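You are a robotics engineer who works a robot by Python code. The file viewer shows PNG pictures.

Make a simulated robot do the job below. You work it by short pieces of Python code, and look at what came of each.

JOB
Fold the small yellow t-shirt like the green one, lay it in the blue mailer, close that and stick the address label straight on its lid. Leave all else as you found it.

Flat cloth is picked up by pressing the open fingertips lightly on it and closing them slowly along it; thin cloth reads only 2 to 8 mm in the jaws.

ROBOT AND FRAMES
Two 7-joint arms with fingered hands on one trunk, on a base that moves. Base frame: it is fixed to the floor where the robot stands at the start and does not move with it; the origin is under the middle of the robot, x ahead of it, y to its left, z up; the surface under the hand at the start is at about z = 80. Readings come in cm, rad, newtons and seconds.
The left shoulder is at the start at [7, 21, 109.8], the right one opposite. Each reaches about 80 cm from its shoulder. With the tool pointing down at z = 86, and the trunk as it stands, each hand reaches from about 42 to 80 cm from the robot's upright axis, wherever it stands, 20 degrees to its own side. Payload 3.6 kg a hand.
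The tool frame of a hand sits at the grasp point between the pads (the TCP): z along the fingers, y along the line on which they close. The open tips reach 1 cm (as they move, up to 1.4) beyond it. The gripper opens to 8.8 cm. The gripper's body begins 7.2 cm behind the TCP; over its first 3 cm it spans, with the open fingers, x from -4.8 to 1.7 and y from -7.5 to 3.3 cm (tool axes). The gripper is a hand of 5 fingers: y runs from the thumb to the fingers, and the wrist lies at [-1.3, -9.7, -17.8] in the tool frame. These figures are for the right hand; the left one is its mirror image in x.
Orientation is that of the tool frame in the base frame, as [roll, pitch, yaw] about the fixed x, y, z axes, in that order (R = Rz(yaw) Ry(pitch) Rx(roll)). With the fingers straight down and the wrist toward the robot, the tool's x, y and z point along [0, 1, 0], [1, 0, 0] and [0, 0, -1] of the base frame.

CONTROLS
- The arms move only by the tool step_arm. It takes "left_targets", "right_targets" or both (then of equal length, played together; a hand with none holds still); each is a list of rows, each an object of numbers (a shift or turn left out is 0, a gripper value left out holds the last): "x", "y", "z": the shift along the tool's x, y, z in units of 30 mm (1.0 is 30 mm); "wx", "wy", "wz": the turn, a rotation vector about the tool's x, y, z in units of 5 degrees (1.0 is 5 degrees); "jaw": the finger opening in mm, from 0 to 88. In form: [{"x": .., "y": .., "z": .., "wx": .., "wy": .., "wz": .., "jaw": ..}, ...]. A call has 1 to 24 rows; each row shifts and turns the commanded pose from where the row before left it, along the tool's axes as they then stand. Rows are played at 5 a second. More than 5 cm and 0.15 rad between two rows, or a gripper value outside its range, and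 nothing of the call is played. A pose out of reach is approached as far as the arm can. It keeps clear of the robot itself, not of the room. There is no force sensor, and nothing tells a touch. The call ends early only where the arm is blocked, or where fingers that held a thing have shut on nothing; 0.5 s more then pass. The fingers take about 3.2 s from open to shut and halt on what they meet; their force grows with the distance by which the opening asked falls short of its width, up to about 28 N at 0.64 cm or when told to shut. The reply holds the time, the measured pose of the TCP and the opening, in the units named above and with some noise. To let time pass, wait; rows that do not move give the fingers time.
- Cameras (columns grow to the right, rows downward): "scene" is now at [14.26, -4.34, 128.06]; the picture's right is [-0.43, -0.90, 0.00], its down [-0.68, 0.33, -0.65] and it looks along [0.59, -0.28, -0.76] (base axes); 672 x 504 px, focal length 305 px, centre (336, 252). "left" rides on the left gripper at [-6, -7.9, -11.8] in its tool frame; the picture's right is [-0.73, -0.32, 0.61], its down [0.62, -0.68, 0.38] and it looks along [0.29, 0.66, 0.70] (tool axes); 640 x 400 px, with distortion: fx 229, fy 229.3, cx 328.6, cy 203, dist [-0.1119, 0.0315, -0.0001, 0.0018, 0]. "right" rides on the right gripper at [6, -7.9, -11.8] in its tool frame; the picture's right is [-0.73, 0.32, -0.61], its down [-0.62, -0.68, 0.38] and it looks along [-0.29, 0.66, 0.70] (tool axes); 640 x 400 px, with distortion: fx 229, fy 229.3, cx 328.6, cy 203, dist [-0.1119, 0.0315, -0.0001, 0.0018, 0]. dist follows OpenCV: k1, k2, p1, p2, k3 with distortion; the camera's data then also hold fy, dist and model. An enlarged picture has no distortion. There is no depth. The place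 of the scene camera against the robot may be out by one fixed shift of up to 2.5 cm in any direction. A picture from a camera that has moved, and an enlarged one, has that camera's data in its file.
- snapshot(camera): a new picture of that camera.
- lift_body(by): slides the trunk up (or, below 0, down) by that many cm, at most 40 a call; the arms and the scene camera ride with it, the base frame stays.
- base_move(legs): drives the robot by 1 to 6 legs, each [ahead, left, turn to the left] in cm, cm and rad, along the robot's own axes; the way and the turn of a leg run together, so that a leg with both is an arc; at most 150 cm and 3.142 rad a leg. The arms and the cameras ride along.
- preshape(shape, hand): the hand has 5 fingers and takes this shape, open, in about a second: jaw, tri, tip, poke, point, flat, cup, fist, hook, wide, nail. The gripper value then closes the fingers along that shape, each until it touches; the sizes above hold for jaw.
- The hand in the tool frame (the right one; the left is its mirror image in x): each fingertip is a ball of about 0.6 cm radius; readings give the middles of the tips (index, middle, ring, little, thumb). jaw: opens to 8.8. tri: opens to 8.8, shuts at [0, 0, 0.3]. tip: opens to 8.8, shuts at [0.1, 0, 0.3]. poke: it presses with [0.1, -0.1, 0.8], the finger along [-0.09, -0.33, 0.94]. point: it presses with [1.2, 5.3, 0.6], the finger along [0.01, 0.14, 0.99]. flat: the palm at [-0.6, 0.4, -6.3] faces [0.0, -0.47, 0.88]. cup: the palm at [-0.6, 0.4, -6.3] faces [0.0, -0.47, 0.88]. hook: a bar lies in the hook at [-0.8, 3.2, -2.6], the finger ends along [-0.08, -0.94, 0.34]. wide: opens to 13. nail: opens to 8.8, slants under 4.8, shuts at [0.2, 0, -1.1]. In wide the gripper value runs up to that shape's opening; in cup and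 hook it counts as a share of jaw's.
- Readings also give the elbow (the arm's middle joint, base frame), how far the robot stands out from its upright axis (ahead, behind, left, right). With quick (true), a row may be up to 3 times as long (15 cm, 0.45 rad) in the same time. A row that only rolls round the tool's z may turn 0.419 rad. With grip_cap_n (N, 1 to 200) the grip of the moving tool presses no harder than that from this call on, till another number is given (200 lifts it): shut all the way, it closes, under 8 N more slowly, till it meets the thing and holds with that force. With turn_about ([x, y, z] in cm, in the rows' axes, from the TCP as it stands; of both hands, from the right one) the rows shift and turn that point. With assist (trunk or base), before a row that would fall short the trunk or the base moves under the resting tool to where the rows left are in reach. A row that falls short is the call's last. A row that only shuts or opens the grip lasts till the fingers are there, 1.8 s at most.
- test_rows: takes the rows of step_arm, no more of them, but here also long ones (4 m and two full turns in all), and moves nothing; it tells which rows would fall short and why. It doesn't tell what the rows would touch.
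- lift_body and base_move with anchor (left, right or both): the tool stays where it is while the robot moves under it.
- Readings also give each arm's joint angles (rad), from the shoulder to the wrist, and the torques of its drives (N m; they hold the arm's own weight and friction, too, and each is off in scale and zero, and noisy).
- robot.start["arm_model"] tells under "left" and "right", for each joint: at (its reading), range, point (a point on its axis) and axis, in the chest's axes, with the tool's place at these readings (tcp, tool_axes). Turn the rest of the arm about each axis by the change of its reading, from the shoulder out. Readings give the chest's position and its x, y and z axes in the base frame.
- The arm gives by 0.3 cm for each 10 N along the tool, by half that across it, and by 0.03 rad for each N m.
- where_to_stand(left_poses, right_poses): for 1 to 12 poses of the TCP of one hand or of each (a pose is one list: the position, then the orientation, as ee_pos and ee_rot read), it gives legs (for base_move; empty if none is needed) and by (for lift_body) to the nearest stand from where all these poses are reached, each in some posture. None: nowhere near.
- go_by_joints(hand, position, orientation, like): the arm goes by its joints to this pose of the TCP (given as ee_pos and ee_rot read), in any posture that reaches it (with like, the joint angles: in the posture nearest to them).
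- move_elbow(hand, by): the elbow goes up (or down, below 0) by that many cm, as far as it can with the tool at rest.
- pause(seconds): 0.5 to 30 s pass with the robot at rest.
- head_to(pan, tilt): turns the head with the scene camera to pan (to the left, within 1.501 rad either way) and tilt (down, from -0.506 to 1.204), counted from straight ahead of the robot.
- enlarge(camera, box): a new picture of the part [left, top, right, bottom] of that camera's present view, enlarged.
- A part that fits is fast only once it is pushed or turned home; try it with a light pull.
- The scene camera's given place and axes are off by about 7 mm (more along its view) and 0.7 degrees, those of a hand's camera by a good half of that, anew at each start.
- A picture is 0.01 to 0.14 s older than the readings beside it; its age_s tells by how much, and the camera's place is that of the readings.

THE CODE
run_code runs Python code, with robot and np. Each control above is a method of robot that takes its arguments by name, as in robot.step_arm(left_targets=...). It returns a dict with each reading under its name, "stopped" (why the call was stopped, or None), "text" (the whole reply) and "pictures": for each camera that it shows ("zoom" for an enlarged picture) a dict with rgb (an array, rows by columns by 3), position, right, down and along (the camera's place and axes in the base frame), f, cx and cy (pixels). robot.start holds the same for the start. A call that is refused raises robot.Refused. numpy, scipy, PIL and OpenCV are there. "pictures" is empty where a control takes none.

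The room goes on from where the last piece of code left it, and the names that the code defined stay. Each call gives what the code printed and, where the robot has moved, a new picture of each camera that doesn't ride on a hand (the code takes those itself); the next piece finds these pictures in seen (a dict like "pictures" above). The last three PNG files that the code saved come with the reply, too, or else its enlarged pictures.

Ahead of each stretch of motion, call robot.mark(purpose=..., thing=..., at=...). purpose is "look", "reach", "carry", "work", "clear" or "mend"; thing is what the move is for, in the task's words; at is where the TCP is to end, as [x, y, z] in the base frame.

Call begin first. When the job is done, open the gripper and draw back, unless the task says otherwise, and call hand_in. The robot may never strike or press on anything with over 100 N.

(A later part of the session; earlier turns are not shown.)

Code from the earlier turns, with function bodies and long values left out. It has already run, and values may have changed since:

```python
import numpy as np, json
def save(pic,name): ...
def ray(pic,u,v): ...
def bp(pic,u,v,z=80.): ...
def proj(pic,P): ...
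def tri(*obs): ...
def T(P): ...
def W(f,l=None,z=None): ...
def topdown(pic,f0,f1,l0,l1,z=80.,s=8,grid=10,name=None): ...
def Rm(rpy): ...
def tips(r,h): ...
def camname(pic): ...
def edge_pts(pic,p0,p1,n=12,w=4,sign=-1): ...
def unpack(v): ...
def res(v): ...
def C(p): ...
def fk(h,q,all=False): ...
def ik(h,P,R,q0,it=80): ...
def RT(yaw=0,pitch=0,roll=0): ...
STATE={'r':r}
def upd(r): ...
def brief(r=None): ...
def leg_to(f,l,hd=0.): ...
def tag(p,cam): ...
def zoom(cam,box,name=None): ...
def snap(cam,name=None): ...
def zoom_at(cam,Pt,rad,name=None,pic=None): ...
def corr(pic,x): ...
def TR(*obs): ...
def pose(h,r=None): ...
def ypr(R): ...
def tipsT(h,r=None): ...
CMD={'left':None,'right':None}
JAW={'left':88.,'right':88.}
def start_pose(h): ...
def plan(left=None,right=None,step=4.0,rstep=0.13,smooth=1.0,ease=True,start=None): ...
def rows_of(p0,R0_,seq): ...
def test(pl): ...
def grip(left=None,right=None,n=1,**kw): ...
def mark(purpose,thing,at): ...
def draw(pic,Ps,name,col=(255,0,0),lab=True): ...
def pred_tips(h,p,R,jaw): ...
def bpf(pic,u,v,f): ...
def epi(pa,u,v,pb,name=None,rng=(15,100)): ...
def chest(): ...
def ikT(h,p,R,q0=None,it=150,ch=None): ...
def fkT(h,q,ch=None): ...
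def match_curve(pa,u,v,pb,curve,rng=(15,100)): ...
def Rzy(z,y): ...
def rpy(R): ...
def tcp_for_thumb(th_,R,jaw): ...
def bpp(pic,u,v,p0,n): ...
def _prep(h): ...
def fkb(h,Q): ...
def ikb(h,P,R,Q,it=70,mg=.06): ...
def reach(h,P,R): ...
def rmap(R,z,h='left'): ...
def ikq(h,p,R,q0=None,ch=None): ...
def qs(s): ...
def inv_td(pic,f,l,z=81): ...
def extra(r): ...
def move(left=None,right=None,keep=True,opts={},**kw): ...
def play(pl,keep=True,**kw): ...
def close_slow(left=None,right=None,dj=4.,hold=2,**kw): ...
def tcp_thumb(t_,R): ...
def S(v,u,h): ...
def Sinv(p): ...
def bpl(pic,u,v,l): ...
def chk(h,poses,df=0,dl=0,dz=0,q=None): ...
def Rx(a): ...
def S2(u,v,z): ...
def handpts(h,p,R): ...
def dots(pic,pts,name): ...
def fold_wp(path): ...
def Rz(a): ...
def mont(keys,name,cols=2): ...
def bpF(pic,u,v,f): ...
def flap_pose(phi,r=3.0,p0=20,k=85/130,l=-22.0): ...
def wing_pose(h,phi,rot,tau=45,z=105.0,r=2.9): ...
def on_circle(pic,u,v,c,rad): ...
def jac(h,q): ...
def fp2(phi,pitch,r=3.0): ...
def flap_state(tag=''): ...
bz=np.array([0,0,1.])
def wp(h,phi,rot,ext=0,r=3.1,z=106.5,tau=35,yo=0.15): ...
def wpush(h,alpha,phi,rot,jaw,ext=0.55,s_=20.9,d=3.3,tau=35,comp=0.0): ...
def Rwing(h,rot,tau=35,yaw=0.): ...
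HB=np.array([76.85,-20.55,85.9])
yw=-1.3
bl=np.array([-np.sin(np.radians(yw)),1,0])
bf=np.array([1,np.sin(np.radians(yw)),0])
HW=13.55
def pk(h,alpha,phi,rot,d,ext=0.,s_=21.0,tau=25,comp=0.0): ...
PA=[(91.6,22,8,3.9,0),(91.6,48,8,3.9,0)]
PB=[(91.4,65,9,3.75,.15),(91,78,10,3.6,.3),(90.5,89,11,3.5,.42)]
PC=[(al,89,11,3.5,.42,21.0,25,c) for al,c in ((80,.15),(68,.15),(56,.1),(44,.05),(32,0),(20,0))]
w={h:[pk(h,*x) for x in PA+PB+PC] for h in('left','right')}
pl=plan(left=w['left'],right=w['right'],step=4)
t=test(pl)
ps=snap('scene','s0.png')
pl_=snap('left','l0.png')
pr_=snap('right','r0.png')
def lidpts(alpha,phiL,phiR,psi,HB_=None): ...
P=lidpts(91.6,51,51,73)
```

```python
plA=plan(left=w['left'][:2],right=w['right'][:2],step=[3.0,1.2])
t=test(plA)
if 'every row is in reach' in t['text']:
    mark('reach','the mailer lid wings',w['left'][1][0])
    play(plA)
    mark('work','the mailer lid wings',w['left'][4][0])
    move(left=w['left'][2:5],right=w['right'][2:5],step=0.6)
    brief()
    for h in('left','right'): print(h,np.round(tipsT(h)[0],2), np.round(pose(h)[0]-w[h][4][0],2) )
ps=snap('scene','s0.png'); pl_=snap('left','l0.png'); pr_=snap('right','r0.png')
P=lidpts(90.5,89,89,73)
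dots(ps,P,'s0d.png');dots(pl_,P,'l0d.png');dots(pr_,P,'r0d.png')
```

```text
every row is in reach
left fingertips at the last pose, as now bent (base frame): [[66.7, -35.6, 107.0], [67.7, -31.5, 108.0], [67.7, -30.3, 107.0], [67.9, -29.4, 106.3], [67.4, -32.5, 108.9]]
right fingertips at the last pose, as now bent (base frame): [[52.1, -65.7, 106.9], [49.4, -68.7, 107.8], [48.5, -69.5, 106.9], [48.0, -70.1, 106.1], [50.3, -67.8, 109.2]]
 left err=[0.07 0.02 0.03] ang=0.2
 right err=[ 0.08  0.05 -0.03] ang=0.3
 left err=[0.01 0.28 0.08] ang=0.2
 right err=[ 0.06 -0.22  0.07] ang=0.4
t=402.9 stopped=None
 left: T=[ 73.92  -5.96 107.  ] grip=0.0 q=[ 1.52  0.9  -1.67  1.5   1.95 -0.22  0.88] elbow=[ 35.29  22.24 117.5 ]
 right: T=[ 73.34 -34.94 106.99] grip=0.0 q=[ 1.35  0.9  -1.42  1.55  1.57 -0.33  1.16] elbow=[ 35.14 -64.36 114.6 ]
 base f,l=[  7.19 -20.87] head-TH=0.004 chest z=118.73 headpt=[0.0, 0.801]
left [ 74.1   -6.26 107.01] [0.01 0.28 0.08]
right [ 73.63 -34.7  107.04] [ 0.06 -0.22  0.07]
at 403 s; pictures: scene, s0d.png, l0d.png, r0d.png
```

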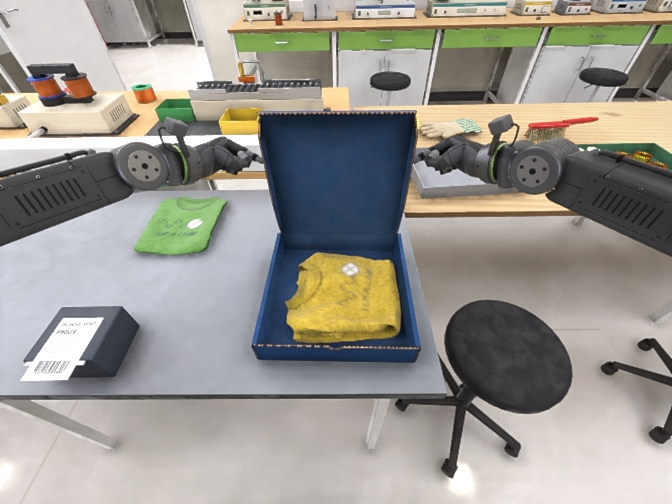

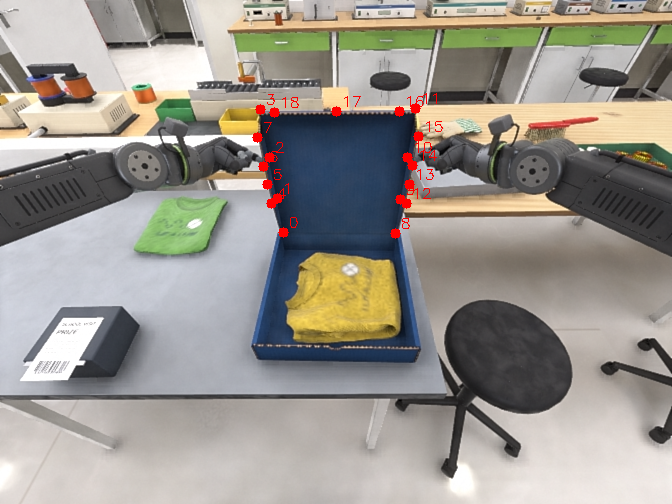

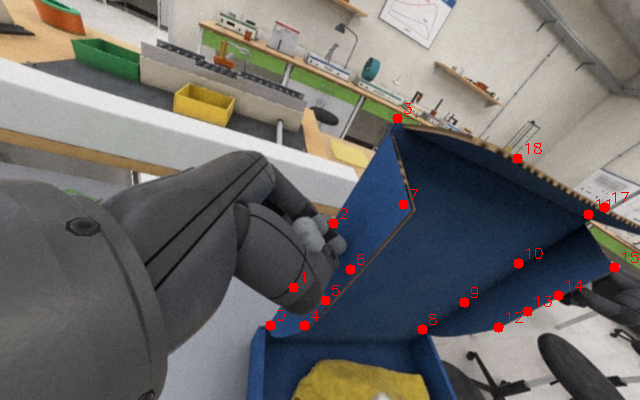

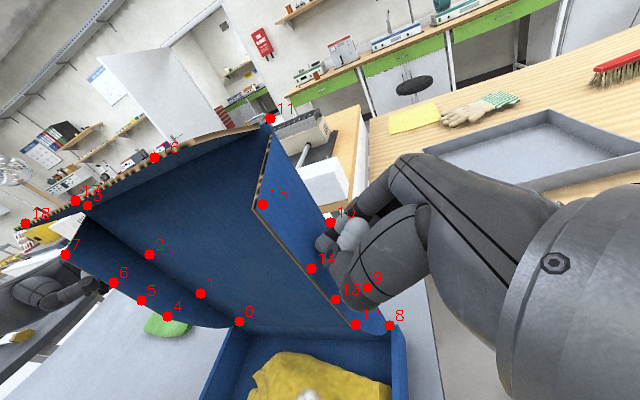

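```python
zs=zoom('scene',[216,95,456,275],'z0.png')
zl=zoom('left',[240,100,560,340],'z1.png'); zr=zoom('right',[140,100,460,340],'z2.png')
print(zs['rgb'].shape, zl['rgb'].shape)
```

```text
(504, 672, 3) (397, 640, 3)
at 403 s; pictures: z0.png, z1.png, z2.png
```

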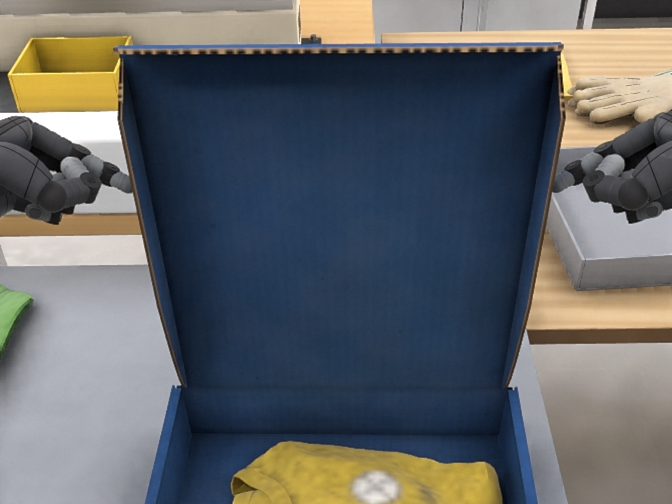

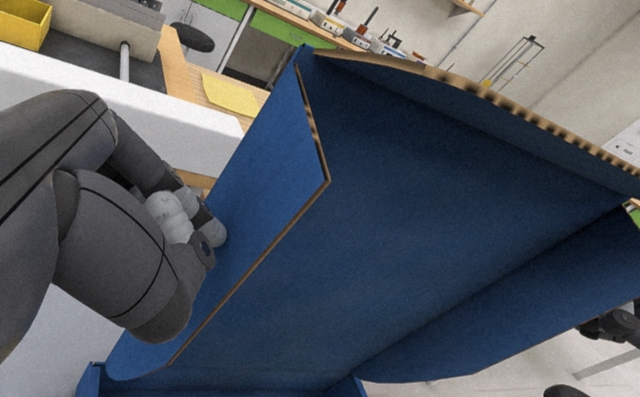

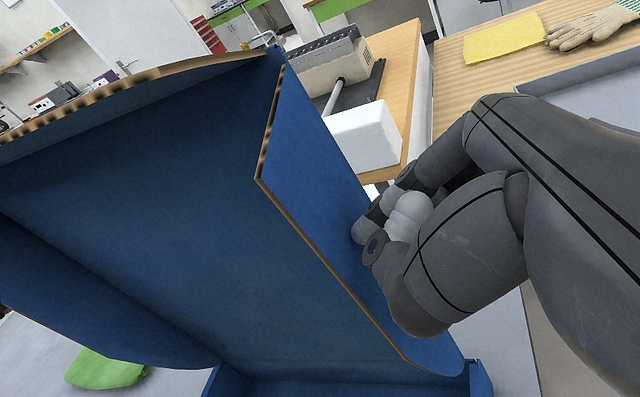

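```python
Lc=TR((zs,119.5,112),(zl,328,182)); Rc_=TR((zs,563.5,112),(zr,257,179))
print(Lc,Rc_)
def lidfit(P,s):
    d=np.array(P)-HB; x=-d@bf; z=d@bz; l=d@bl
    return np.degrees(np.arctan2(z,x)), np.hypot(x,z), s*l
for P,s in((Lc,1),(Rc_,-1)):
    P=P[0] if isinstance(P,tuple) else P
    a,r,l=lidfit(P,s); print(a+np.degrees(np.arctan2(5,26.5)),r,l)
print(bf,bl,HW)
```

```text
(array([ 72.07,  -7.19, 112.7 ]), [0.24, 0.24]) (array([ 71.42, -33.82, 112.71]), [0.15, 0.15])
89.94407638285287 27.281627532494838 13.253357546759743
89.85567116299856 27.294667405717867 13.388664457602731
[ 1.   -0.02  0.  ] [0.02 1.   0.  ] 13.55
at 403 s; pictures: none, as the robot has not moved
```

```python
mark('work','the mailer lid',w['left'][7][0])
move(left=w['left'][5:8],right=w['right'][5:8],step=1.3)
brief()
for h in('left','right'): print(h,np.round(tipsT(h)[0],2), np.round(pose(h)[0]-w[h][7][0],2) )
ps=snap('scene','s0.png'); pl_=snap('left','l0.png'); pr_=snap('right','r0.png')
P=lidpts(56,92,92,73)
dots(ps,P,'s0d.png');dots(pl_,P,'l0d.png');dots(pr_,P,'r0d.png')
```

```text
left err=[0.01 0.14 0.05] ang=0.3
 right err=[-0.   -0.06  0.06] ang=0.5
t=405.7 stopped=None
 left: T=[ 62.64  -5.84 101.32] grip=0.0 q=[ 1.92  1.04 -2.39  1.96  2.27  0.25  0.65] elbow=[ 30.9   25.47 122.7 ]
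 right: T=[ 62.   -34.51 101.33] grip=0.0 q=[ 0.97  1.13 -1.21  2.01  0.75 -0.31  1.85] elbow=[ 27.57 -68.7  110.8 ]
 base f,l=[  7.19 -20.86] head-TH=0.004 chest z=118.73 headpt=[0.0, 0.801]
left [ 62.83  -6.14 101.33] [0.01 0.14 0.05]
right [ 62.   -34.23 101.36] [-0.   -0.06  0.06]
at 406 s; pictures: scene, s0d.png, l0d.png, r0d.png
```

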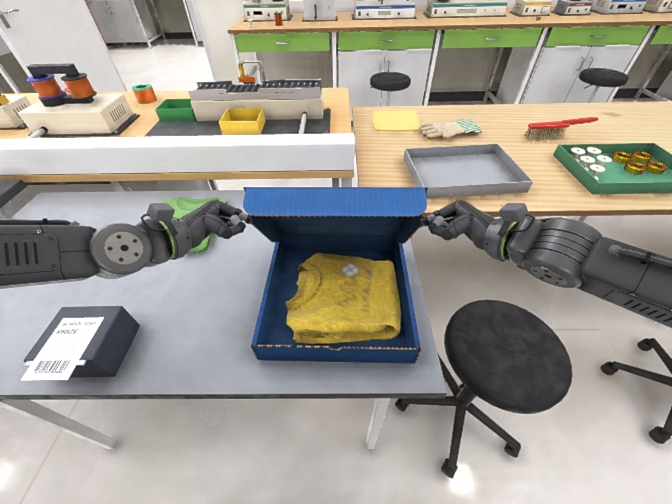

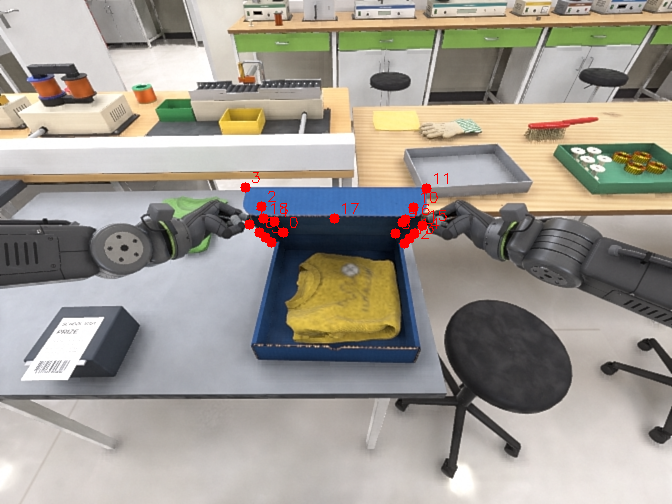

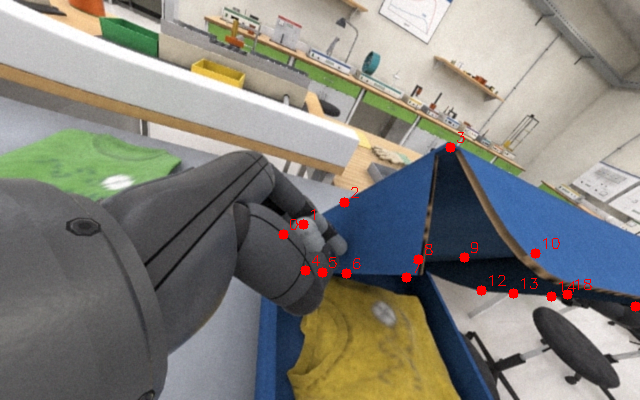

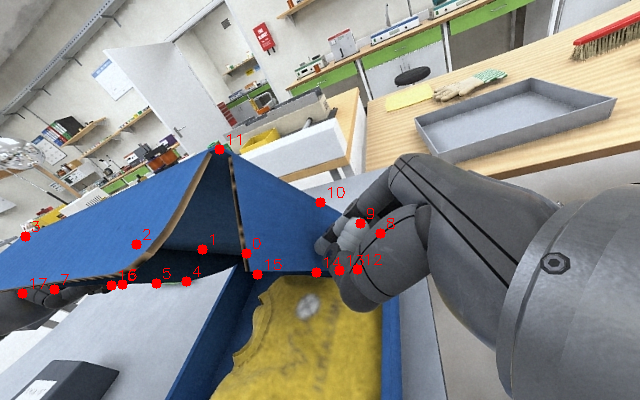

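```python
zs=zoom('scene',[216,170,456,350],'z0.png')
zl=zoom('left',[240,130,560,330],'z1.png'); zr=zoom('right',[130,130,450,330],'z2.png')
print(zs['rgb'].shape, zl['rgb'].shape)
```

```text
(504, 672, 3) (397, 640, 3)
at 406 s; pictures: z0.png, z1.png, z2.png
```

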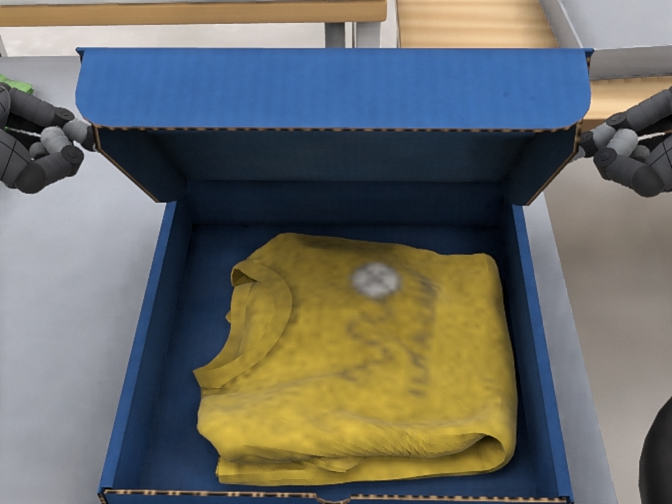

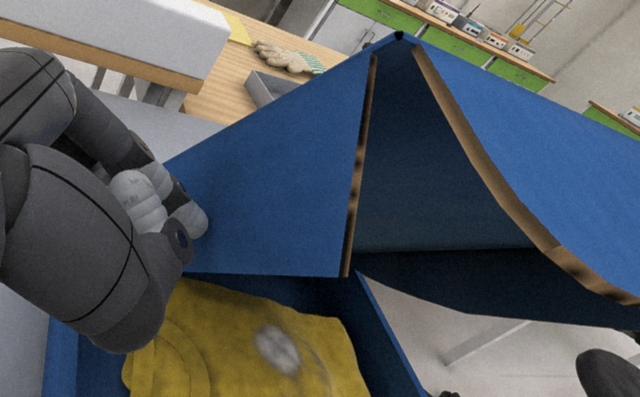

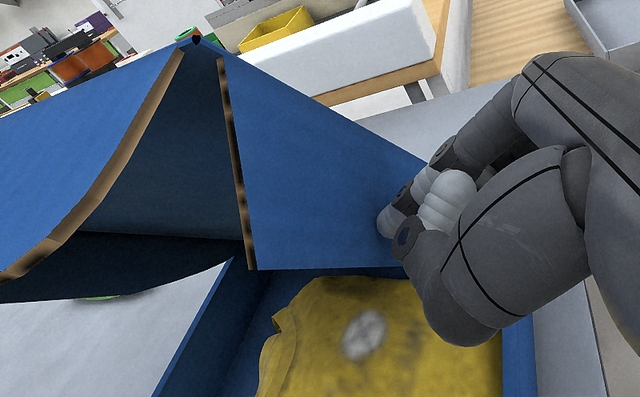

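```python
Lc=TR((zs,98,150),(zl,344,277)); Rc_=TR((zs,576,151),(zr,252,270))
print(Lc,Rc_)
for P,s in((Lc,1),(Rc_,-1)):
    a,r,l=lidfit(P[0],s); print(a+np.degrees(np.arctan2(5,26.8)),r,l)
print('lid corners',TR((zs,78,48),(zl,399,36)),TR((zs,592,50),(zr,196,38)))
c0,Rc0=chest()
def tipP(h,tip,R):
    s=1 if h=='left' else -1
    return np.array(tip,float)-R@np.array([-0.13*s,-0.1,0.25])
print('wings to 14'); 
for h in('left','right'): chk(h,[pk(h,a,89,11,3.5,0.3)[:2] for a in(44,32,20,14)])
print('flap finger, right')
for rot in(40,55,70):
    for tau in(25,40,55):
        R=Rwing('right',rot,tau); print(rot,tau,end=' '); chk('right',[(tipP('right',(46.5,-29,88),R),R)])
print('top finger, left')
for rot in(11,30):
    for tau in(45,60,75):
        R=Rwing('left',rot,tau); print(rot,tau,end=' '); chk('left',[(tipP('left',(63,-14,90),R),R)])
```

```text
(array([ 58.04,  -7.09, 105.47]), [0.04, 0.04]) (array([ 57.46, -33.3 , 105.53]), [0.0, 0.0])
56.236368233698116 27.3546457479676 13.033620698923391
56.358360348588064 27.388154818801766 13.191870540808063
lid corners (array([ 60.9 ,  -6.47, 110.13]), [0.03, 0.03]) (array([ 60.23, -33.81, 110.15]), [0.02, 0.02])
wings to 14
left [59.7 -5.8 98. ] e 0.0 q [ 1.83  1.08 -2.4   2.01  2.2   0.33  0.63] el [ 30.31  26.13 120.89]
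left [57.6 -5.7 94.1] e 0.0 q [ 1.71  1.09 -2.39  2.02  2.1   0.41  0.64] el [ 30.27  26.25 118.78]
left [56.3 -5.7 89.8] e 0.0 q [ 1.56  1.05 -2.38  1.96  1.98  0.5   0.7 ] el [ 31.03  25.67 116.49]
left [56.  -5.7 87.6] e 0.0 q [ 1.49  1.02 -2.37  1.91  1.93  0.55  0.74] el [ 31.67  25.1  115.29]
right [ 59.  -34.5  98. ] e 0.0 q [ 0.77  1.15 -1.12  2.06  0.54 -0.28  1.96] el [ 25.51 -69.01 108.94]
right [ 56.9 -34.5  94.1] e 0.0 q [ 0.54  1.13 -1.    2.06  0.35 -0.24  2.04] el [ 23.55 -68.75 106.49]
right [ 55.6 -34.4  89.8] e 0.0 q [ 0.37  1.07 -0.92  2.    0.21 -0.19  2.05] el [ 22.   -67.86 103.8 ]
right [ 55.4 -34.4  87.6] e 0.0 q [ 0.31  1.03 -0.89  1.95  0.16 -0.15  2.05] el [ 21.45 -67.2  102.45]
flap finger, right
40 25 right [ 46.4 -29.3  88. ] e 0.0 q [-0.11  0.74 -0.87  2.34 -0.73 -0.98  2.51] el [ 13.5  -61.07  94.5 ]
40 40 right [ 46.4 -29.3  88.1] e 0.0 q [ 0.2   0.78 -1.1   2.42 -0.44 -1.35  2.32] el [ 20.34 -61.69  95.79]
40 55 right [ 46.4 -29.3  88.1] e 0.0 q [-0.29  0.05 -0.47  2.43 -0.45 -1.35  1.25] el [  8.   -42.17  88.57]
55 25 right [ 46.3 -29.2  88. ] e 0.0 q [-0.09  0.57 -0.97  2.3  -0.9  -1.29  2.55] el [ 13.58 -56.65  91.61]
55 40 right [ 46.3 -29.2  88.1] e 0.0 q [-0.23  0.31 -0.73  2.37 -0.74 -1.34  1.99] el [  9.65 -49.49  89.2 ]
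55 55 right [ 46.4 -29.2  88.1] e 0.0 q [-0.37 -0.2  -0.5   2.36 -0.8  -1.32  1.33] el [  5.77 -34.6   90.07]
70 25 right [ 46.3 -29.2  88. ] e 0.0 q [-0.25  0.25 -0.83  2.21 -1.15 -1.34  2.47] el [  8.56 -47.58  88.97]
70 40 right [ 46.3 -29.2  88.1] e 0.0 q [-0.34 -0.01 -0.67  2.27 -1.06 -1.34  1.99] el [  6.04 -39.91  89.12]
70 55 right [ 46.3 -29.2  88.1] e 0.07 q [-0.39 -0.34 -0.55  2.27 -1.1  -1.35  1.54] el [  5.8  -30.38  91.51]
top finger, left
11 45 left [ 63.  -13.7  90.1] e 0.0 q [ 1.28  0.83 -1.75  1.85  0.34 -0.55  2.19] el [ 35.83  20.68 111.61]
11 60 left [ 63.1 -13.7  90.2] e 0.0 q [ 1.38  0.74 -1.77  1.86  0.57 -0.82  1.94] el [ 38.06  18.68 113.43]
11 75 left [ 63.1 -13.8  90.2] e 0.0 q [ 1.69  0.54 -2.1   1.82  0.76 -0.92  1.98] el [ 41.68  13.69 120.56]
30 45 left [ 63.  -13.7  90.1] e 0.0 q [ 1.14  0.76 -1.62  1.95  0.17 -1.    2.44] el [ 36.11  19.04 108.54]
30 60 left [ 63.  -13.7  90.2] e 0.0 q [ 1.48  0.63 -1.91  1.91  0.49 -1.12  2.39] el [ 40.36  15.81 115.31]
30 75 left [ 63.  -13.8  90.2] e 0.0 q [ 1.53  0.5  -1.89  1.81  0.73 -1.29  2.16] el [ 42.24  12.43 116.55]
at 406 s; pictures: none, as the robot has not moved
```

```python
PD=[(44,89,11,3.5,0.40,21.0,25,0.05),(32,89,11,3.5,0.34,21.0,25,0.0),(22,89,11,3.5,0.28,21.0,25,0),(14,89,11,3.5,0.25,21.0,25,0)]
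wd={h:[pk(h,*a) for a in PD] for h in('left','right')}
plD=plan(left=wd['left'],right=wd['right'],step=[1.3,1.3,1.1,0.9])
t=test(plD)
for h in('left','right'): print(h,[ (round(j['range'][0],2),round(j['range'][1],2)) for j in robot.start['arm_model'][h]['joints']] if 'joints' in robot.start['arm_model'][h] else robot.start['arm_model'][h].keys())
if 'every row is in reach' in t['text']:
    mark('work','the mailer lid',wd['left'][-1][0])
    play(plD)
    brief()
    for h in('left','right'): print(h,np.round(tipsT(h),2), np.round(pose(h)[0]-wd[h][-1][0],2) )
ps=snap('scene','s0.png'); pl_=snap('left','l0.png'); pr_=snap('right','r0.png')
P=lidpts(14,92,92,73)
dots(ps,P,'s0d.png');dots(pl_,P,'l0d.png');dots(pr_,P,'r0d.png')
```

```text
every row is in reach
left fingertips at the last pose, as now bent (base frame): [[48.1, -29.4, 87.6], [48.9, -25.2, 88.5], [48.9, -24.1, 87.5], [49.0, -23.2, 86.8], [48.6, -26.2, 89.4]]
right fingertips at the last pose, as now bent (base frame): [[35.6, -54.5, 87.7], [33.0, -57.7, 88.5], [32.0, -58.5, 87.6], [31.4, -59.1, 86.9], [33.5, -56.9, 89.5]]
left dict_keys(['at', 'range', 'point', 'axis', 'slides', 'tcp', 'tool_axes'])
right dict_keys(['at', 'range', 'point', 'axis', 'slides', 'tcp', 'tool_axes'])
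 left err=[-0.    0.05  0.03] ang=0.2
 right err=[0.02 0.05 0.13] ang=0.5
t=409.4 stopped=None
 left: T=[55.99 -5.61 87.62] grip=0.0 q=[ 1.3   1.1  -2.11  1.92  1.93  0.43  0.64] elbow=[ 29.12  26.19 113.1 ]
 right: T=[ 55.37 -34.43  87.72] grip=0.0 q=[ 0.29  1.03 -0.87  1.96  0.17 -0.16  2.03] elbow=[ 21.12 -67.2  102.4 ]
 base f,l=[  7.19 -20.87] head-TH=0.004 chest z=118.83 headpt=[0.0, 0.801]
left [[55.33 -5.82 87.93]
 [54.99 -1.81 88.61]
 [54.35 -0.79 87.73]
 [54.15  0.14 86.89]
 [55.19 -2.8  89.54]] [-0.    0.05  0.03]
right [[ 55.68 -34.19  87.83]
 [ 54.29 -38.21  88.63]
 [ 53.81 -39.26  87.76]
 [ 53.5  -40.1   87.04]
 [ 54.57 -37.14  89.6 ]] [0.02 0.05 0.13]
at 410 s; pictures: scene, s0d.png, l0d.png, r0d.png
```

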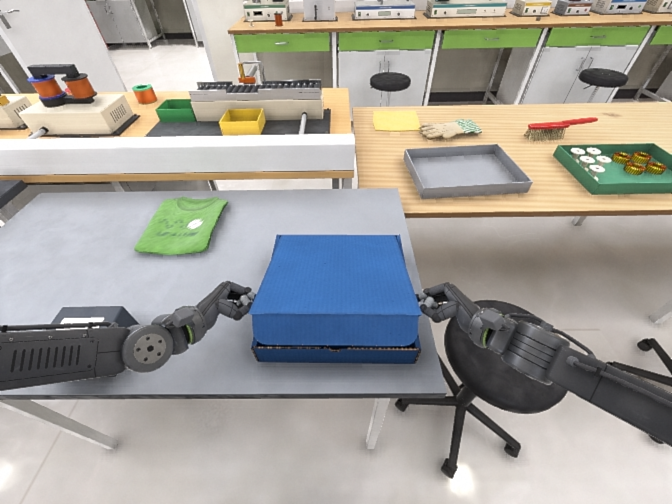

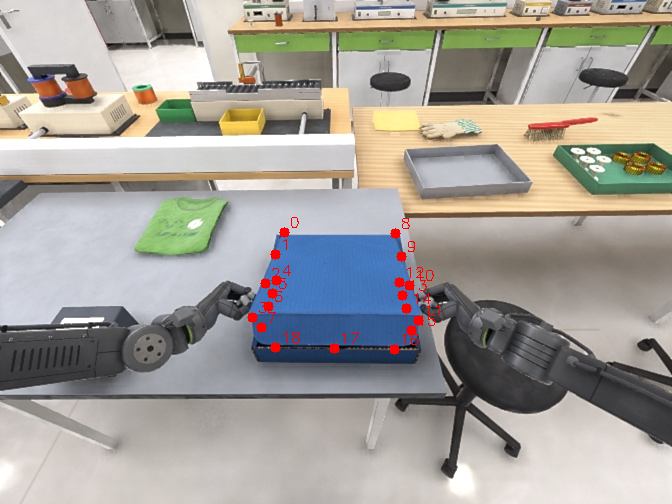

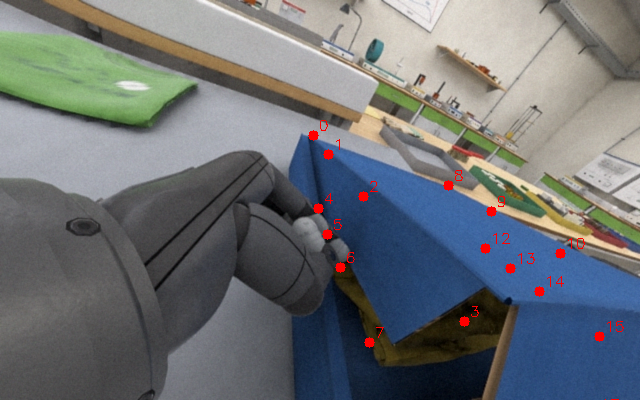

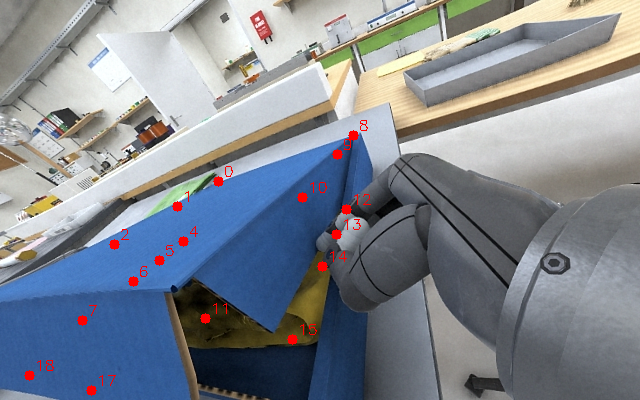

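```python
zs=zoom('scene',[216,210,456,390],'z0.png')
zl=zoom('left',[260,170,620,395],'z1.png'); zr=zoom('right',[80,170,440,395],'z2.png')
print(zs['rgb'].shape, zl['rgb'].shape)
for h in('left','right'): print(h,np.round(robot.start['arm_model'][h]['range'],2).tolist())
```

```text
(504, 672, 3) (397, 640, 3)
left [[-1.15, 2.97], [-0.4, 2.57], [-2.57, 2.57], [0.03, 2.51], [-2.86, 2.86], [-1.41, 1.41], [-3.0, 3.0]]
right [[-1.15, 2.97], [-0.4, 2.57], [-2.57, 2.57], [0.03, 2.51], [-2.86, 2.86], [-1.41, 1.41], [-3.0, 3.0]]
at 410 s; pictures: z0.png, z1.png, z2.png
```

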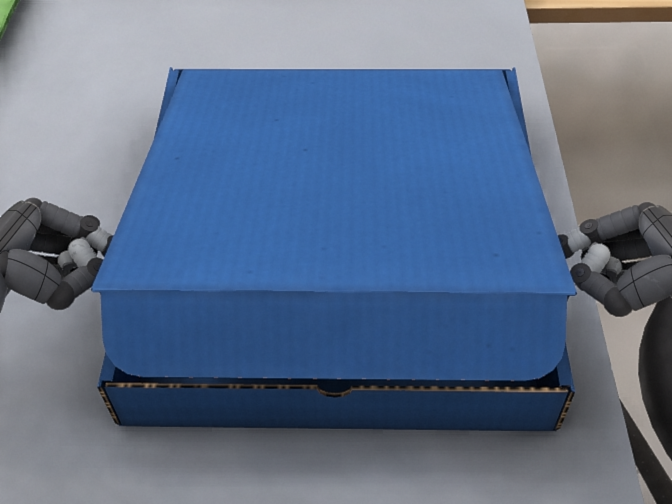

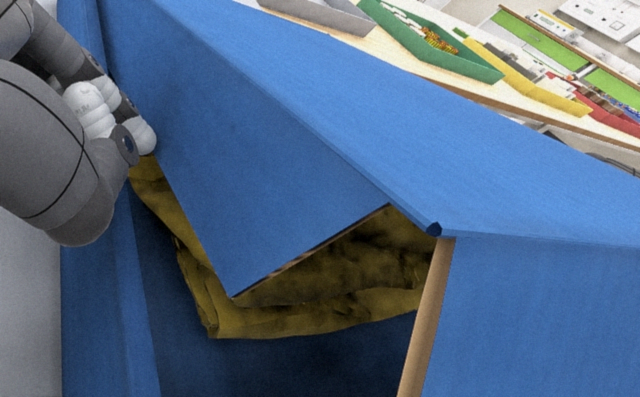

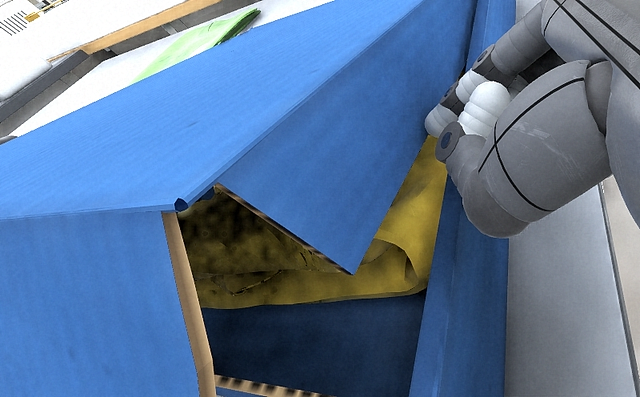

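```python
LL=TR((zs,95,290),(zl,433,229)); LR=TR((zs,576,294),(zr,181,205)); print(LL,LR)
for nm,(u,v) in dict(FL=(100,383),FR=(573,389),BL=(171,69),BR=(515,69)).items(): print(nm,np.round(T(bp(C(zs),u,v,85.85)),2))
for nm,(u,v) in dict(FLb=(116,425),FRb=(560,431)).items(): print(nm,np.round(T(bp(C(zs),u,v,80.0)),2))
for P,s in((LL,1),(LR,-1)): print(lidfit(P[0],s))
# wing corners on the ray, using model radius
for z_,(u,v),s in((zl,(231,297),1),(zr,(352,274),-1)):
    for hw in(12.6,12.9,13.2,13.5):
        P=bpl(z_,u,v,HB[1]+s*hw+0.023*25); print(s,hw,np.round(P,2),np.round(lidfit(P,s),2))
# flap edge centre
for psi in(65,70,75,80,85):
    q=lidpts(17,92,92,psi)[17]; print(psi,np.round(q,2),np.round(proj(C(zs),W(*q))[0],1))
```

```text
(array([48.78, -6.3 , 94.5 ]), [0.02, 0.02]) (array([ 48.41, -33.67,  94.53]), [0.04, 0.04])
FL [47.37 -4.97 85.85]
FR [ 46.93 -34.81  85.85]
BL [76.55 -5.36 85.85]
BR [ 76.19 -35.19  85.85]
FLb [47.21 -4.82 80.  ]
FRb [ 46.78 -34.97  80.  ]
(np.float64(16.851482082763305), np.float64(29.66960302805724), np.float64(13.611971147116742))
(np.float64(17.057028071838015), np.float64(29.432781873293965), np.float64(13.768861171784655))
1 12.6 [49.89 -7.38 88.17] [ 4.76 27.35 12.56]
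1 12.9 [49.78 -7.08 88.52] [ 5.47 27.5  12.86]
1 13.2 [49.68 -6.78 88.87] [ 6.18 27.65 13.16]
1 13.5 [49.57 -6.48 89.23] [ 6.87 27.8  13.46]
-1 12.6 [ 49.67 -32.57  88.24] [ 4.97 27.01 12.64]
-1 12.9 [ 49.54 -32.88  88.61] [ 5.72 27.17 12.94]
-1 13.2 [ 49.41 -33.17  88.97] [ 6.45 27.33 13.25]
-1 13.5 [ 49.27 -33.47  89.34] [ 7.18 27.5  13.55]
65 [ 45.41 -19.84  90.4 ] [331.9 377.9]
70 [ 45.77 -19.84  90.1 ] [332.2 374.5]
75 [ 46.16 -19.85  89.83] [332.5 370.5]
80 [ 46.57 -19.86  89.6 ] [332.8 365.9]
85 [ 47.   -19.87  89.4 ] [333.1 360.9]
at 410 s; pictures: none, as the robot has not moved
```

```python
HB=np.array([76.6,-20.35,85.9]); yw=np.radians(-0.85)
bf=np.array([np.cos(yw),np.sin(yw),0]); bl=np.array([-np.sin(yw),np.cos(yw),0]); bz=np.array([0,0,1.])
def tw(h,tip,rot,tau): 
    R=Rwing(h,rot,tau); return (tipP(h,tip,R),R,None)
def mir(h,f,dl,z): # dl = outward from the box's centre line
    s=1 if h=='left' else -1
    return HB*[1,1,0]+(f-HB[0])*bf+s*dl*bl+[0,0,z]
def topway(h,rot=12,tau=55): return [tw(h,mir(h,55.7,16.3,88.6),11,25),tw(h,mir(h,60,17.5,96),rot,40),tw(h,mir(h,64,9,96),rot,tau),tw(h,mir(h,64,5,90.5),rot,tau),tw(h,mir(h,64,5,86.7),rot,tau)]
def flapway(h,rot=52,tau=25,dl=6): return [tw(h,mir(h,55.5,16.3,88.6),11,25),tw(h,mir(h,47,18,90),25,25),tw(h,mir(h,42.5,11,89),42,tau),tw(h,mir(h,43.5,dl,88.5),rot,tau),tw(h,mir(h,47.6,dl,87.3),rot,tau)]
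print('A'); t=test(plan(left=flapway('left'),right=topway('right')))
print('B'); t=test(plan(right=flapway('right'),left=topway('left')))
for h in('left','right'):
    print(h,'flap'); chk(h,[x[:2] for x in flapway(h)]); print(h,'top'); chk(h,[x[:2] for x in topway(h)])
print({k:v for k,v in STATE['r'].items() if 'stand' in k or 'out' in k})
```

```text
A
every row is in reach
left fingertips at the last pose, as now bent (base frame): [[36.6, -33.0, 87.5], [35.2, -29.3, 88.2], [34.4, -28.4, 87.2], [33.9, -27.7, 86.5], [35.7, -30.2, 89.1]]
right fingertips at the last pose, as now bent (base frame): [[47.4, -50.0, 86.6], [45.0, -52.2, 89.5], [43.9, -53.3, 89.3], [43.2, -54.1, 89.2], [45.9, -51.2, 89.8]]
B
left hand would fall short: row 4, 5, 6 (row 4: joint 3, 5 at its end (1 is at the shoulder); short by 0.9 cm and 0.035 rad; another posture of the arm reaches the last pose; with assist the robot looks for a place from which the rows are in reach)
left fingertips at the last pose, as now bent (base frame): [[51.0, -40.9, 87.0], [52.0, -38.0, 89.6], [52.1, -36.5, 89.3], [52.3, -35.4, 89.2], [51.7, -39.3, 89.8]]
right fingertips at the last pose, as now bent (base frame): [[32.0, -43.9, 87.2], [27.8, -44.3, 88.1], [26.6, -44.4, 87.2], [25.7, -44.5, 86.5], [28.8, -44.2, 89.1]]
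left flap
left [55.8 -3.4 88.6] e 0.0 q [ 1.31  1.17 -2.09  1.92  1.8   0.37  0.76] el [ 27.52  27.28 113.67]
left [47.2 -1.6 90. ] e 0.0 q [ 1.26  1.39 -2.22  2.3   2.17  0.71  0.26] el [ 21.05  29.74 114.64]
left [42.6 -8.6 89. ] e 0.08 q [ 0.52  1.06 -1.7   2.45  2.3   1.35 -0.15] el [ 22.46  25.38 103.38]
left [ 43.4 -13.6  88.5] e 0.0 q [-0.09  0.63 -1.07  2.36  2.19  1.32 -0.57] el [13.07 15.9  92.37]
left [ 47.5 -13.7  87.3] e 0.0 q [-0.    0.6  -1.02  2.26  2.29  1.26 -0.57] el [15.52 15.15 91.94]
left top
left [56.  -3.4 88.6] e 0.0 q [ 1.31  1.17 -2.09  1.91  1.79  0.37  0.77] el [ 27.63  27.22 113.65]
left [60.3 -2.3 96.1] e 0.0 q [ 1.26  1.23 -1.62  2.    0.74 -0.34  1.78] el [ 26.39  27.97 114.66]
left [ 64.2 -10.9  96.1] e 0.0 q [ 1.37  0.87 -1.6   1.91  0.74 -0.8   1.78] el [ 35.58  21.66 114.21]
left [ 64.1 -14.9  90.6] e 0.0 q [ 1.25  0.74 -1.61  1.83  0.54 -0.8   1.91] el [ 37.45  18.49 110.75]
left [ 64.1 -14.9  86.8] e 0.0 q [ 1.17  0.71 -1.62  1.76  0.45 -0.74  1.94] el [ 37.21  17.8  108.75]
right flap
right [ 55.3 -36.6  88.6] e 0.0 q [ 0.32  1.11 -0.89  1.96  0.21 -0.1   2.05] el [ 20.96 -68.44 104.31]
right [ 46.7 -38.2  90. ] e 0.0 q [-0.5   0.96 -0.21  2.34 -0.15 -0.37  2.16] el [  8.05 -66.78 101.42]
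right [ 42.2 -31.1  89. ] e 0.0 q [-0.64  0.38 -0.41  2.45 -0.65 -0.64  2.03] el [ -0.99 -52.37  94.01]
right [ 43.3 -26.1  88.5] e 0.0 q [-0.64  0.02 -0.55  2.33 -1.01 -0.68  2.04] el [ -2.16 -41.3   92.66]
right [ 47.4 -26.2  87.3] e 0.0 q [-0.5   0.01 -0.5   2.23 -0.9  -0.7   2.01] el [  1.88 -41.03  90.53]
right top
right [ 55.5 -36.6  88.6] e 0.0 q [ 0.33  1.1  -0.9   1.95  0.22 -0.1   2.04] el [ 21.14 -68.41 104.33]
right [ 59.8 -37.9  96.1] e 0.0 q [ 1.05  1.2  -1.38  2.05  0.71 -0.44  1.76] el [ 26.44 -69.64 112.43]
right [ 63.9 -29.4  96.1] e 0.0 q [ 1.2   0.83 -1.4   1.92  0.7  -0.91  1.71] el [ 35.8  -62.67 111.03]
right [ 64.  -25.4  90.6] e 0.0 q [ 1.11  0.69 -1.44  1.82  0.52 -0.89  1.81] el [ 37.2  -59.34 107.66]
right [ 64.  -25.4  86.8] e 0.0 q [ 1.04  0.67 -1.45  1.75  0.44 -0.82  1.83] el [ 36.73 -58.71 105.87]
{"left joints allow a turn about the tool's z of": [1.745, -0.524], "right joints allow a turn about the tool's z of": [3.142, -1.92], 'stands out': [52.0, 27.0, 55.0, 54.0]}
at 410 s; pictures: scene
```

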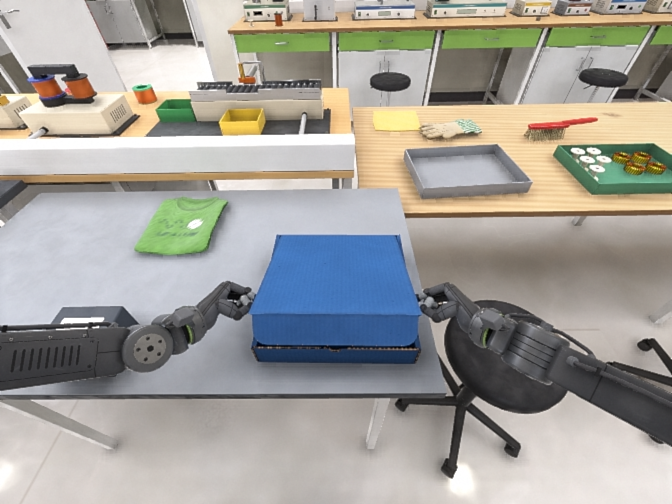

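```python
pL=wd['left'][-1]; pR=wd['right'][-1]
mark('clear','the mailer lid wings',pL[0]+2.2*bl)
L=[(pL[0]+1.4*bl,pL[1],None),(pL[0]+2.6*bl+[-0.3,0,0.4],pL[1],None),flapway('left')[1]]
Rr=[(pR[0]-1.4*bl,pR[1],None),(pR[0]-2.6*bl+[0.2,0,0.6],pR[1],None),topway('right')[1]]
pl=plan(left=L,right=Rr,step=[0.45,1.2,3.0])
t=test(pl)
if 'every row is in reach' in t['text']:
    play(pl); brief()
ps=snap('scene','s0.png'); pl_=snap('left','l0.png'); pr_=snap('right','r0.png')
```

```text
every row is in reach
left fingertips at the last pose, as now bent (base frame): [[41.4, -21.7, 90.2], [41.8, -17.7, 90.9], [41.5, -16.6, 89.9], [41.4, -15.7, 89.2], [41.8, -18.8, 91.8]]
right fingertips at the last pose, as now bent (base frame): [[38.4, -59.5, 96.0], [35.6, -62.2, 97.9], [34.6, -63.2, 97.4], [33.9, -64.0, 96.9], [36.4, -61.3, 98.6]]
 left err=[ 0.    0.01 -0.07] ang=0.3
 right err=[-0.05  0.11  0.08] ang=0.2
t=412.1 stopped=None
 left: T=[47.25 -1.6  89.92] grip=0.0 q=[ 1.22  1.39 -2.18  2.3   2.16  0.71  0.27] elbow=[ 20.84  29.7  114.6 ]
 right: T=[ 59.74 -37.79  96.14] grip=0.0 q=[ 1.    1.2  -1.31  2.06  0.73 -0.46  1.73] elbow=[ 26.16 -69.7  112.  ]
 base f,l=[  7.19 -20.87] head-TH=0.004 chest z=118.82 headpt=[0.0, 0.801]
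at 412 s; pictures: scene, s0.png, l0.png, r0.png
```

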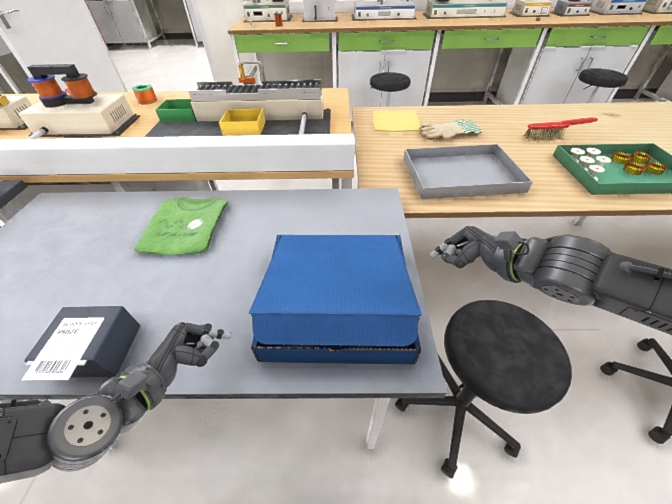

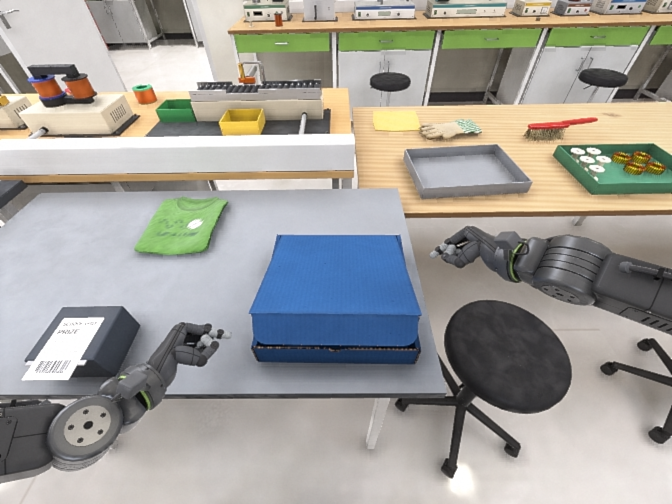

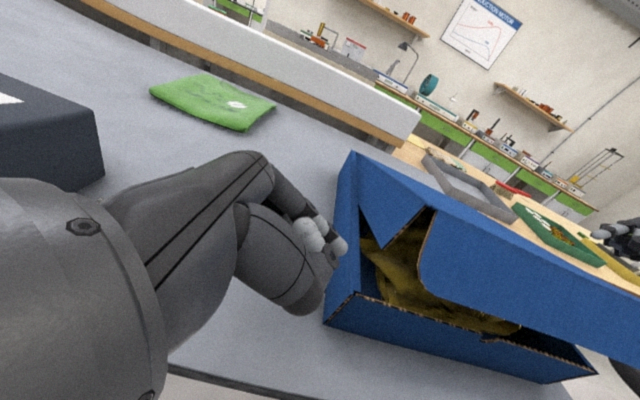

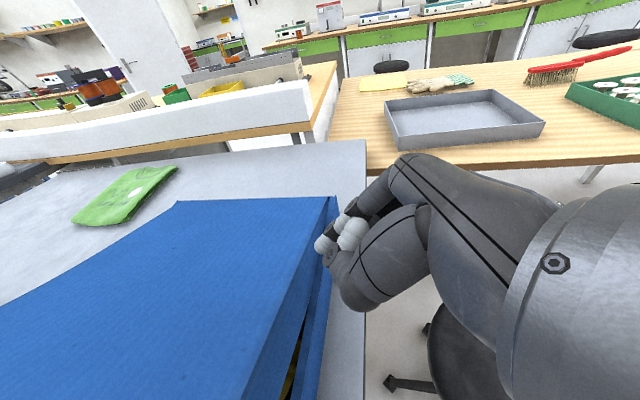

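```python
zs=zoom('scene',[236,270,436,420],'z0.png')
zl=zoom('left',[310,180,630,380],'z1.png')
print(zs['rgb'].shape, zl['rgb'].shape)
```

```text
(504, 672, 3) (397, 640, 3)
at 412 s; pictures: z0.png, z1.png
```

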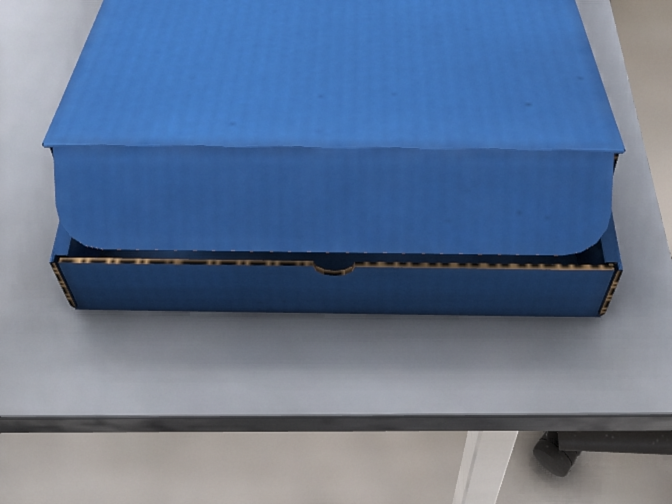

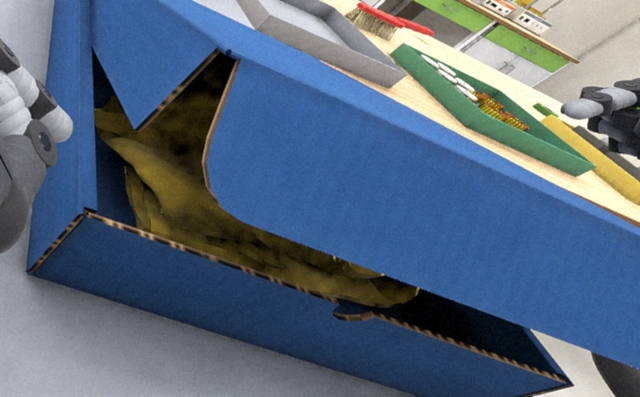

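```python
edge=[(242,222),(640,375)]
for u,v in((130,249.5),(200,251),(330,253),(450,254.5)): print('flap edge',match_curve(zs,u,v,zl,edge,(30,70)))
print('lid corner',TR((zs,45,146),(zl,228,52)))
wall=[(88,212),(335,301),(565,381)]
for u,v in((100,260),(200,261.5),(290,263),(450,265)): print('wall top',match_curve(zs,u,v,zl,wall,(30,70)))
for nm,(u,v) in dict(FL=(52,260),FR=(622,268)).items(): print(nm,np.round(T(bp(C(zs),u,v,85.85)),2))
print('notch',np.round(bpF(zs,333,274,47.2),2),np.round(bpF(zs,313,265,47.2),2),np.round(bpF(zs,355,266,47.2),2))
for u,v in((120,146),(333,148),(560,150)): print('crease',match_curve(zs,u,v,zl,[(238,58),(640,226)],(30,70)))
```

```text
flap edge (array([ 45.5 , -10.12,  90.46]), array([272.62, 233.77]), np.float64(0.9))
flap edge (array([ 45.53, -13.48,  90.25]), array([344.05, 261.23]), np.float64(0.9))
flap edge (array([ 45.47, -19.79,  90.14]), array([466.51, 308.31]), np.float64(0.3))
flap edge (array([ 45.53, -25.61,  89.84]), array([558.36, 343.62]), np.float64(0.9))
lid corner (array([48.81, -6.2 , 94.51]), [0.04, 0.04])
wall top (array([47.27, -7.5 , 85.81]), array([132.33, 227.97]), np.float64(0.9))
wall top (array([ 47.17, -12.81,  85.82]), array([233.67, 264.49]), np.float64(0.5))
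wall top (array([ 47.11, -17.56,  85.76]), array([316.  , 294.15]), np.float64(0.5))
wall top (array([ 47.11, -25.98,  85.5 ]), array([441.15, 337.92]), np.float64(0.6))
FL [47.25 -4.96 85.85]
FR [ 46.76 -34.87  85.85]
notch [ 47.2  -19.79  84.29] [ 47.2  -18.76  85.34] [ 47.2  -20.98  85.22]
crease (array([48.62, -9.88, 94.73]), array([320.46,  92.46]), np.float64(2.4))
crease (array([ 48.29, -20.01,  95.01]), array([536.92, 182.92]), np.float64(1.0))
crease (array([ 49.27, -31.  ,  93.19]), array([640., 226.]), np.float64(31.1))
at 412 s; pictures: none, as the robot has not moved
```

```python
HB=np.array([76.47,-20.37,85.9]); yw=np.radians(-0.95)
bf=np.array([np.cos(yw),np.sin(yw),0]); bl=np.array([-np.sin(yw),np.cos(yw),0])
RF=62
L=[tw('left',mir('left',43.6,16.3,90),33,25),tw('left',mir('left',42.8,10.5,89.8),48,25),tw('left',mir('left',43.4,5,89.7),RF,25),tw('left',mir('left',44.0,3.8,89.6),RF,25),tw('left',mir('left',44.6,3.5,89.4),RF,25)]
Rr=[tw('right',mir('right',62,12,96),12,50),tw('right',mir('right',63.5,6,94.8),12,62),tw('right',mir('right',64,1,92.6),12,70),tw('right',mir('right',64,0.5,91.2),12,70),tw('right',mir('right',63.8,0.5,89.4),12,70)]
L2=[tw('left',mir('left',46.5,3.5,88.6),RF,25),tw('left',mir('left',48.2,3.5,88.2),RF,25),tw('left',mir('left',47.9,3.5,86.9),RF,25)]
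t0=test(plan(left=L+L2,right=Rr+[Rr[-1]]*3))
chk('left',[x[:2] for x in L+L2]); chk('right',[x[:2] for x in Rr])
if 'every row is in reach' in t0['text']:
    mark('reach','the mailer lid and its tuck flap',L[-1][0])
    move(left=L,right=Rr,step=[3,3,2.5,1.2,0.6]); brief()
    for h,x in(('left',L),('right',Rr)): print(h,np.round(tipsT(h),2), np.round(pose(h)[0]-x[-1][0],2) )
    ps=snap('scene','s0.png'); pl_=snap('left','l0.png'); pr_=snap('right','r0.png')
```

```text
every row is in reach
left fingertips at the last pose, as now bent (base frame): [[36.4, -35.3, 87.0], [33.7, -32.0, 87.9], [32.8, -31.3, 86.9], [32.2, -30.7, 86.2], [34.4, -32.9, 88.7]]
right fingertips at the last pose, as now bent (base frame): [[49.1, -46.0, 89.5], [47.4, -47.6, 93.0], [46.3, -48.6, 93.2], [45.6, -49.4, 93.3], [48.3, -46.5, 92.9]]
left [43.8 -3.2 90. ] e 0.0 q [ 1.12  1.32 -2.23  2.43  2.24  1.04  0.13] el [ 22.09  29.18 112.88]
left [42.8 -9.1 89.8] e 0.43 q [-0.81 -0.34 -0.08  2.45  0.26 -0.46  0.71] el [ -4.72 -10.55  96.76]
left [ 43.3 -14.6  89.7] e 0.0 q [-0.82 -0.34 -0.47  2.33 -1.18 -0.47  1.96] el [ -4.94 -11.55  97.47]
left [ 43.9 -15.8  89.6] e 0.0 q [-0.79 -0.34 -0.5   2.29 -1.23 -0.51  2.  ] el [ -4.21 -11.62  96.87]
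left [ 44.5 -16.1  89.4] e 0.0 q [-0.76 -0.34 -0.49  2.27 -1.23 -0.52  2.  ] el [ -3.57 -11.62  96.35]
left [ 46.4 -16.2  88.6] e 0.0 q [-0.68 -0.34 -0.46  2.22 -1.19 -0.55  1.99] el [ -1.65 -11.51  94.9 ]
left [ 48.1 -16.2  88.2] e 0.0 q [-0.61 -0.34 -0.44  2.18 -1.15 -0.57  1.97] el [  0.07 -11.47  93.83]
left [ 47.8 -16.2  86.9] e 0.0 q [-0.62 -0.34 -0.42  2.14 -1.19 -0.53  2.03] el [ -0.22 -11.43  93.98]
right [ 61.8 -32.4  96.1] e 0.0 q [ 1.09  0.97 -1.32  2.01  0.69 -0.8   1.71] el [ 32.06 -65.75 110.36]
right [ 63.5 -26.4  95. ] e 0.0 q [ 1.19  0.69 -1.37  1.89  0.65 -1.1   1.69] el [ 38.07 -59.37 109.72]
right [ 64.  -21.4  92.8] e 0.0 q [ 1.22  0.47 -1.44  1.74  0.62 -1.25  1.68] el [ 41.32 -53.28 109.28]
right [ 64.  -20.9  91.4] e 0.0 q [ 1.2   0.45 -1.45  1.72  0.59 -1.23  1.69] el [ 41.28 -52.75 108.59]
right [ 63.8 -20.9  89.6] e 0.0 q [ 1.17  0.45 -1.47  1.7   0.55 -1.2   1.71] el [ 40.98 -52.65 107.73]
 left err=[-0.17  0.05 -0.17] ang=0.1
 right err=[0.1  0.11 0.66] ang=0.3
t=415.1 stopped=None
 left: T=[ 44.3  -16.07  89.22] grip=0.0 q=[-0.29  0.25 -0.89  2.27  1.99  1.26 -0.76] elbow=[ 7.06  5.42 89.3 ]
 right: T=[ 63.95 -20.78  90.25] grip=0.0 q=[ 1.21  0.45 -1.51  1.71  0.57 -1.19  1.74] elbow=[ 41.37 -52.7  108.8 ]
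 base f,l=[  7.19 -20.87] head-TH=0.004 chest z=118.8 headpt=[0.0, 0.801]
left [[ 44.59 -16.31  89.32]
 [ 40.71 -14.46  90.2 ]
 [ 39.52 -14.31  89.32]
 [ 38.67 -13.88  88.49]
 [ 41.61 -14.92  91.14]] [-0.17  0.05 -0.17]
right [[ 63.9  -20.51  90.16]
 [ 63.18 -22.79  93.67]
 [ 62.63 -24.11  93.85]
 [ 62.25 -25.19  93.97]
 [ 63.55 -21.37  93.57]] [0.1  0.11 0.66]
at 415 s; pictures: scene, s0.png, l0.png, r0.png
```

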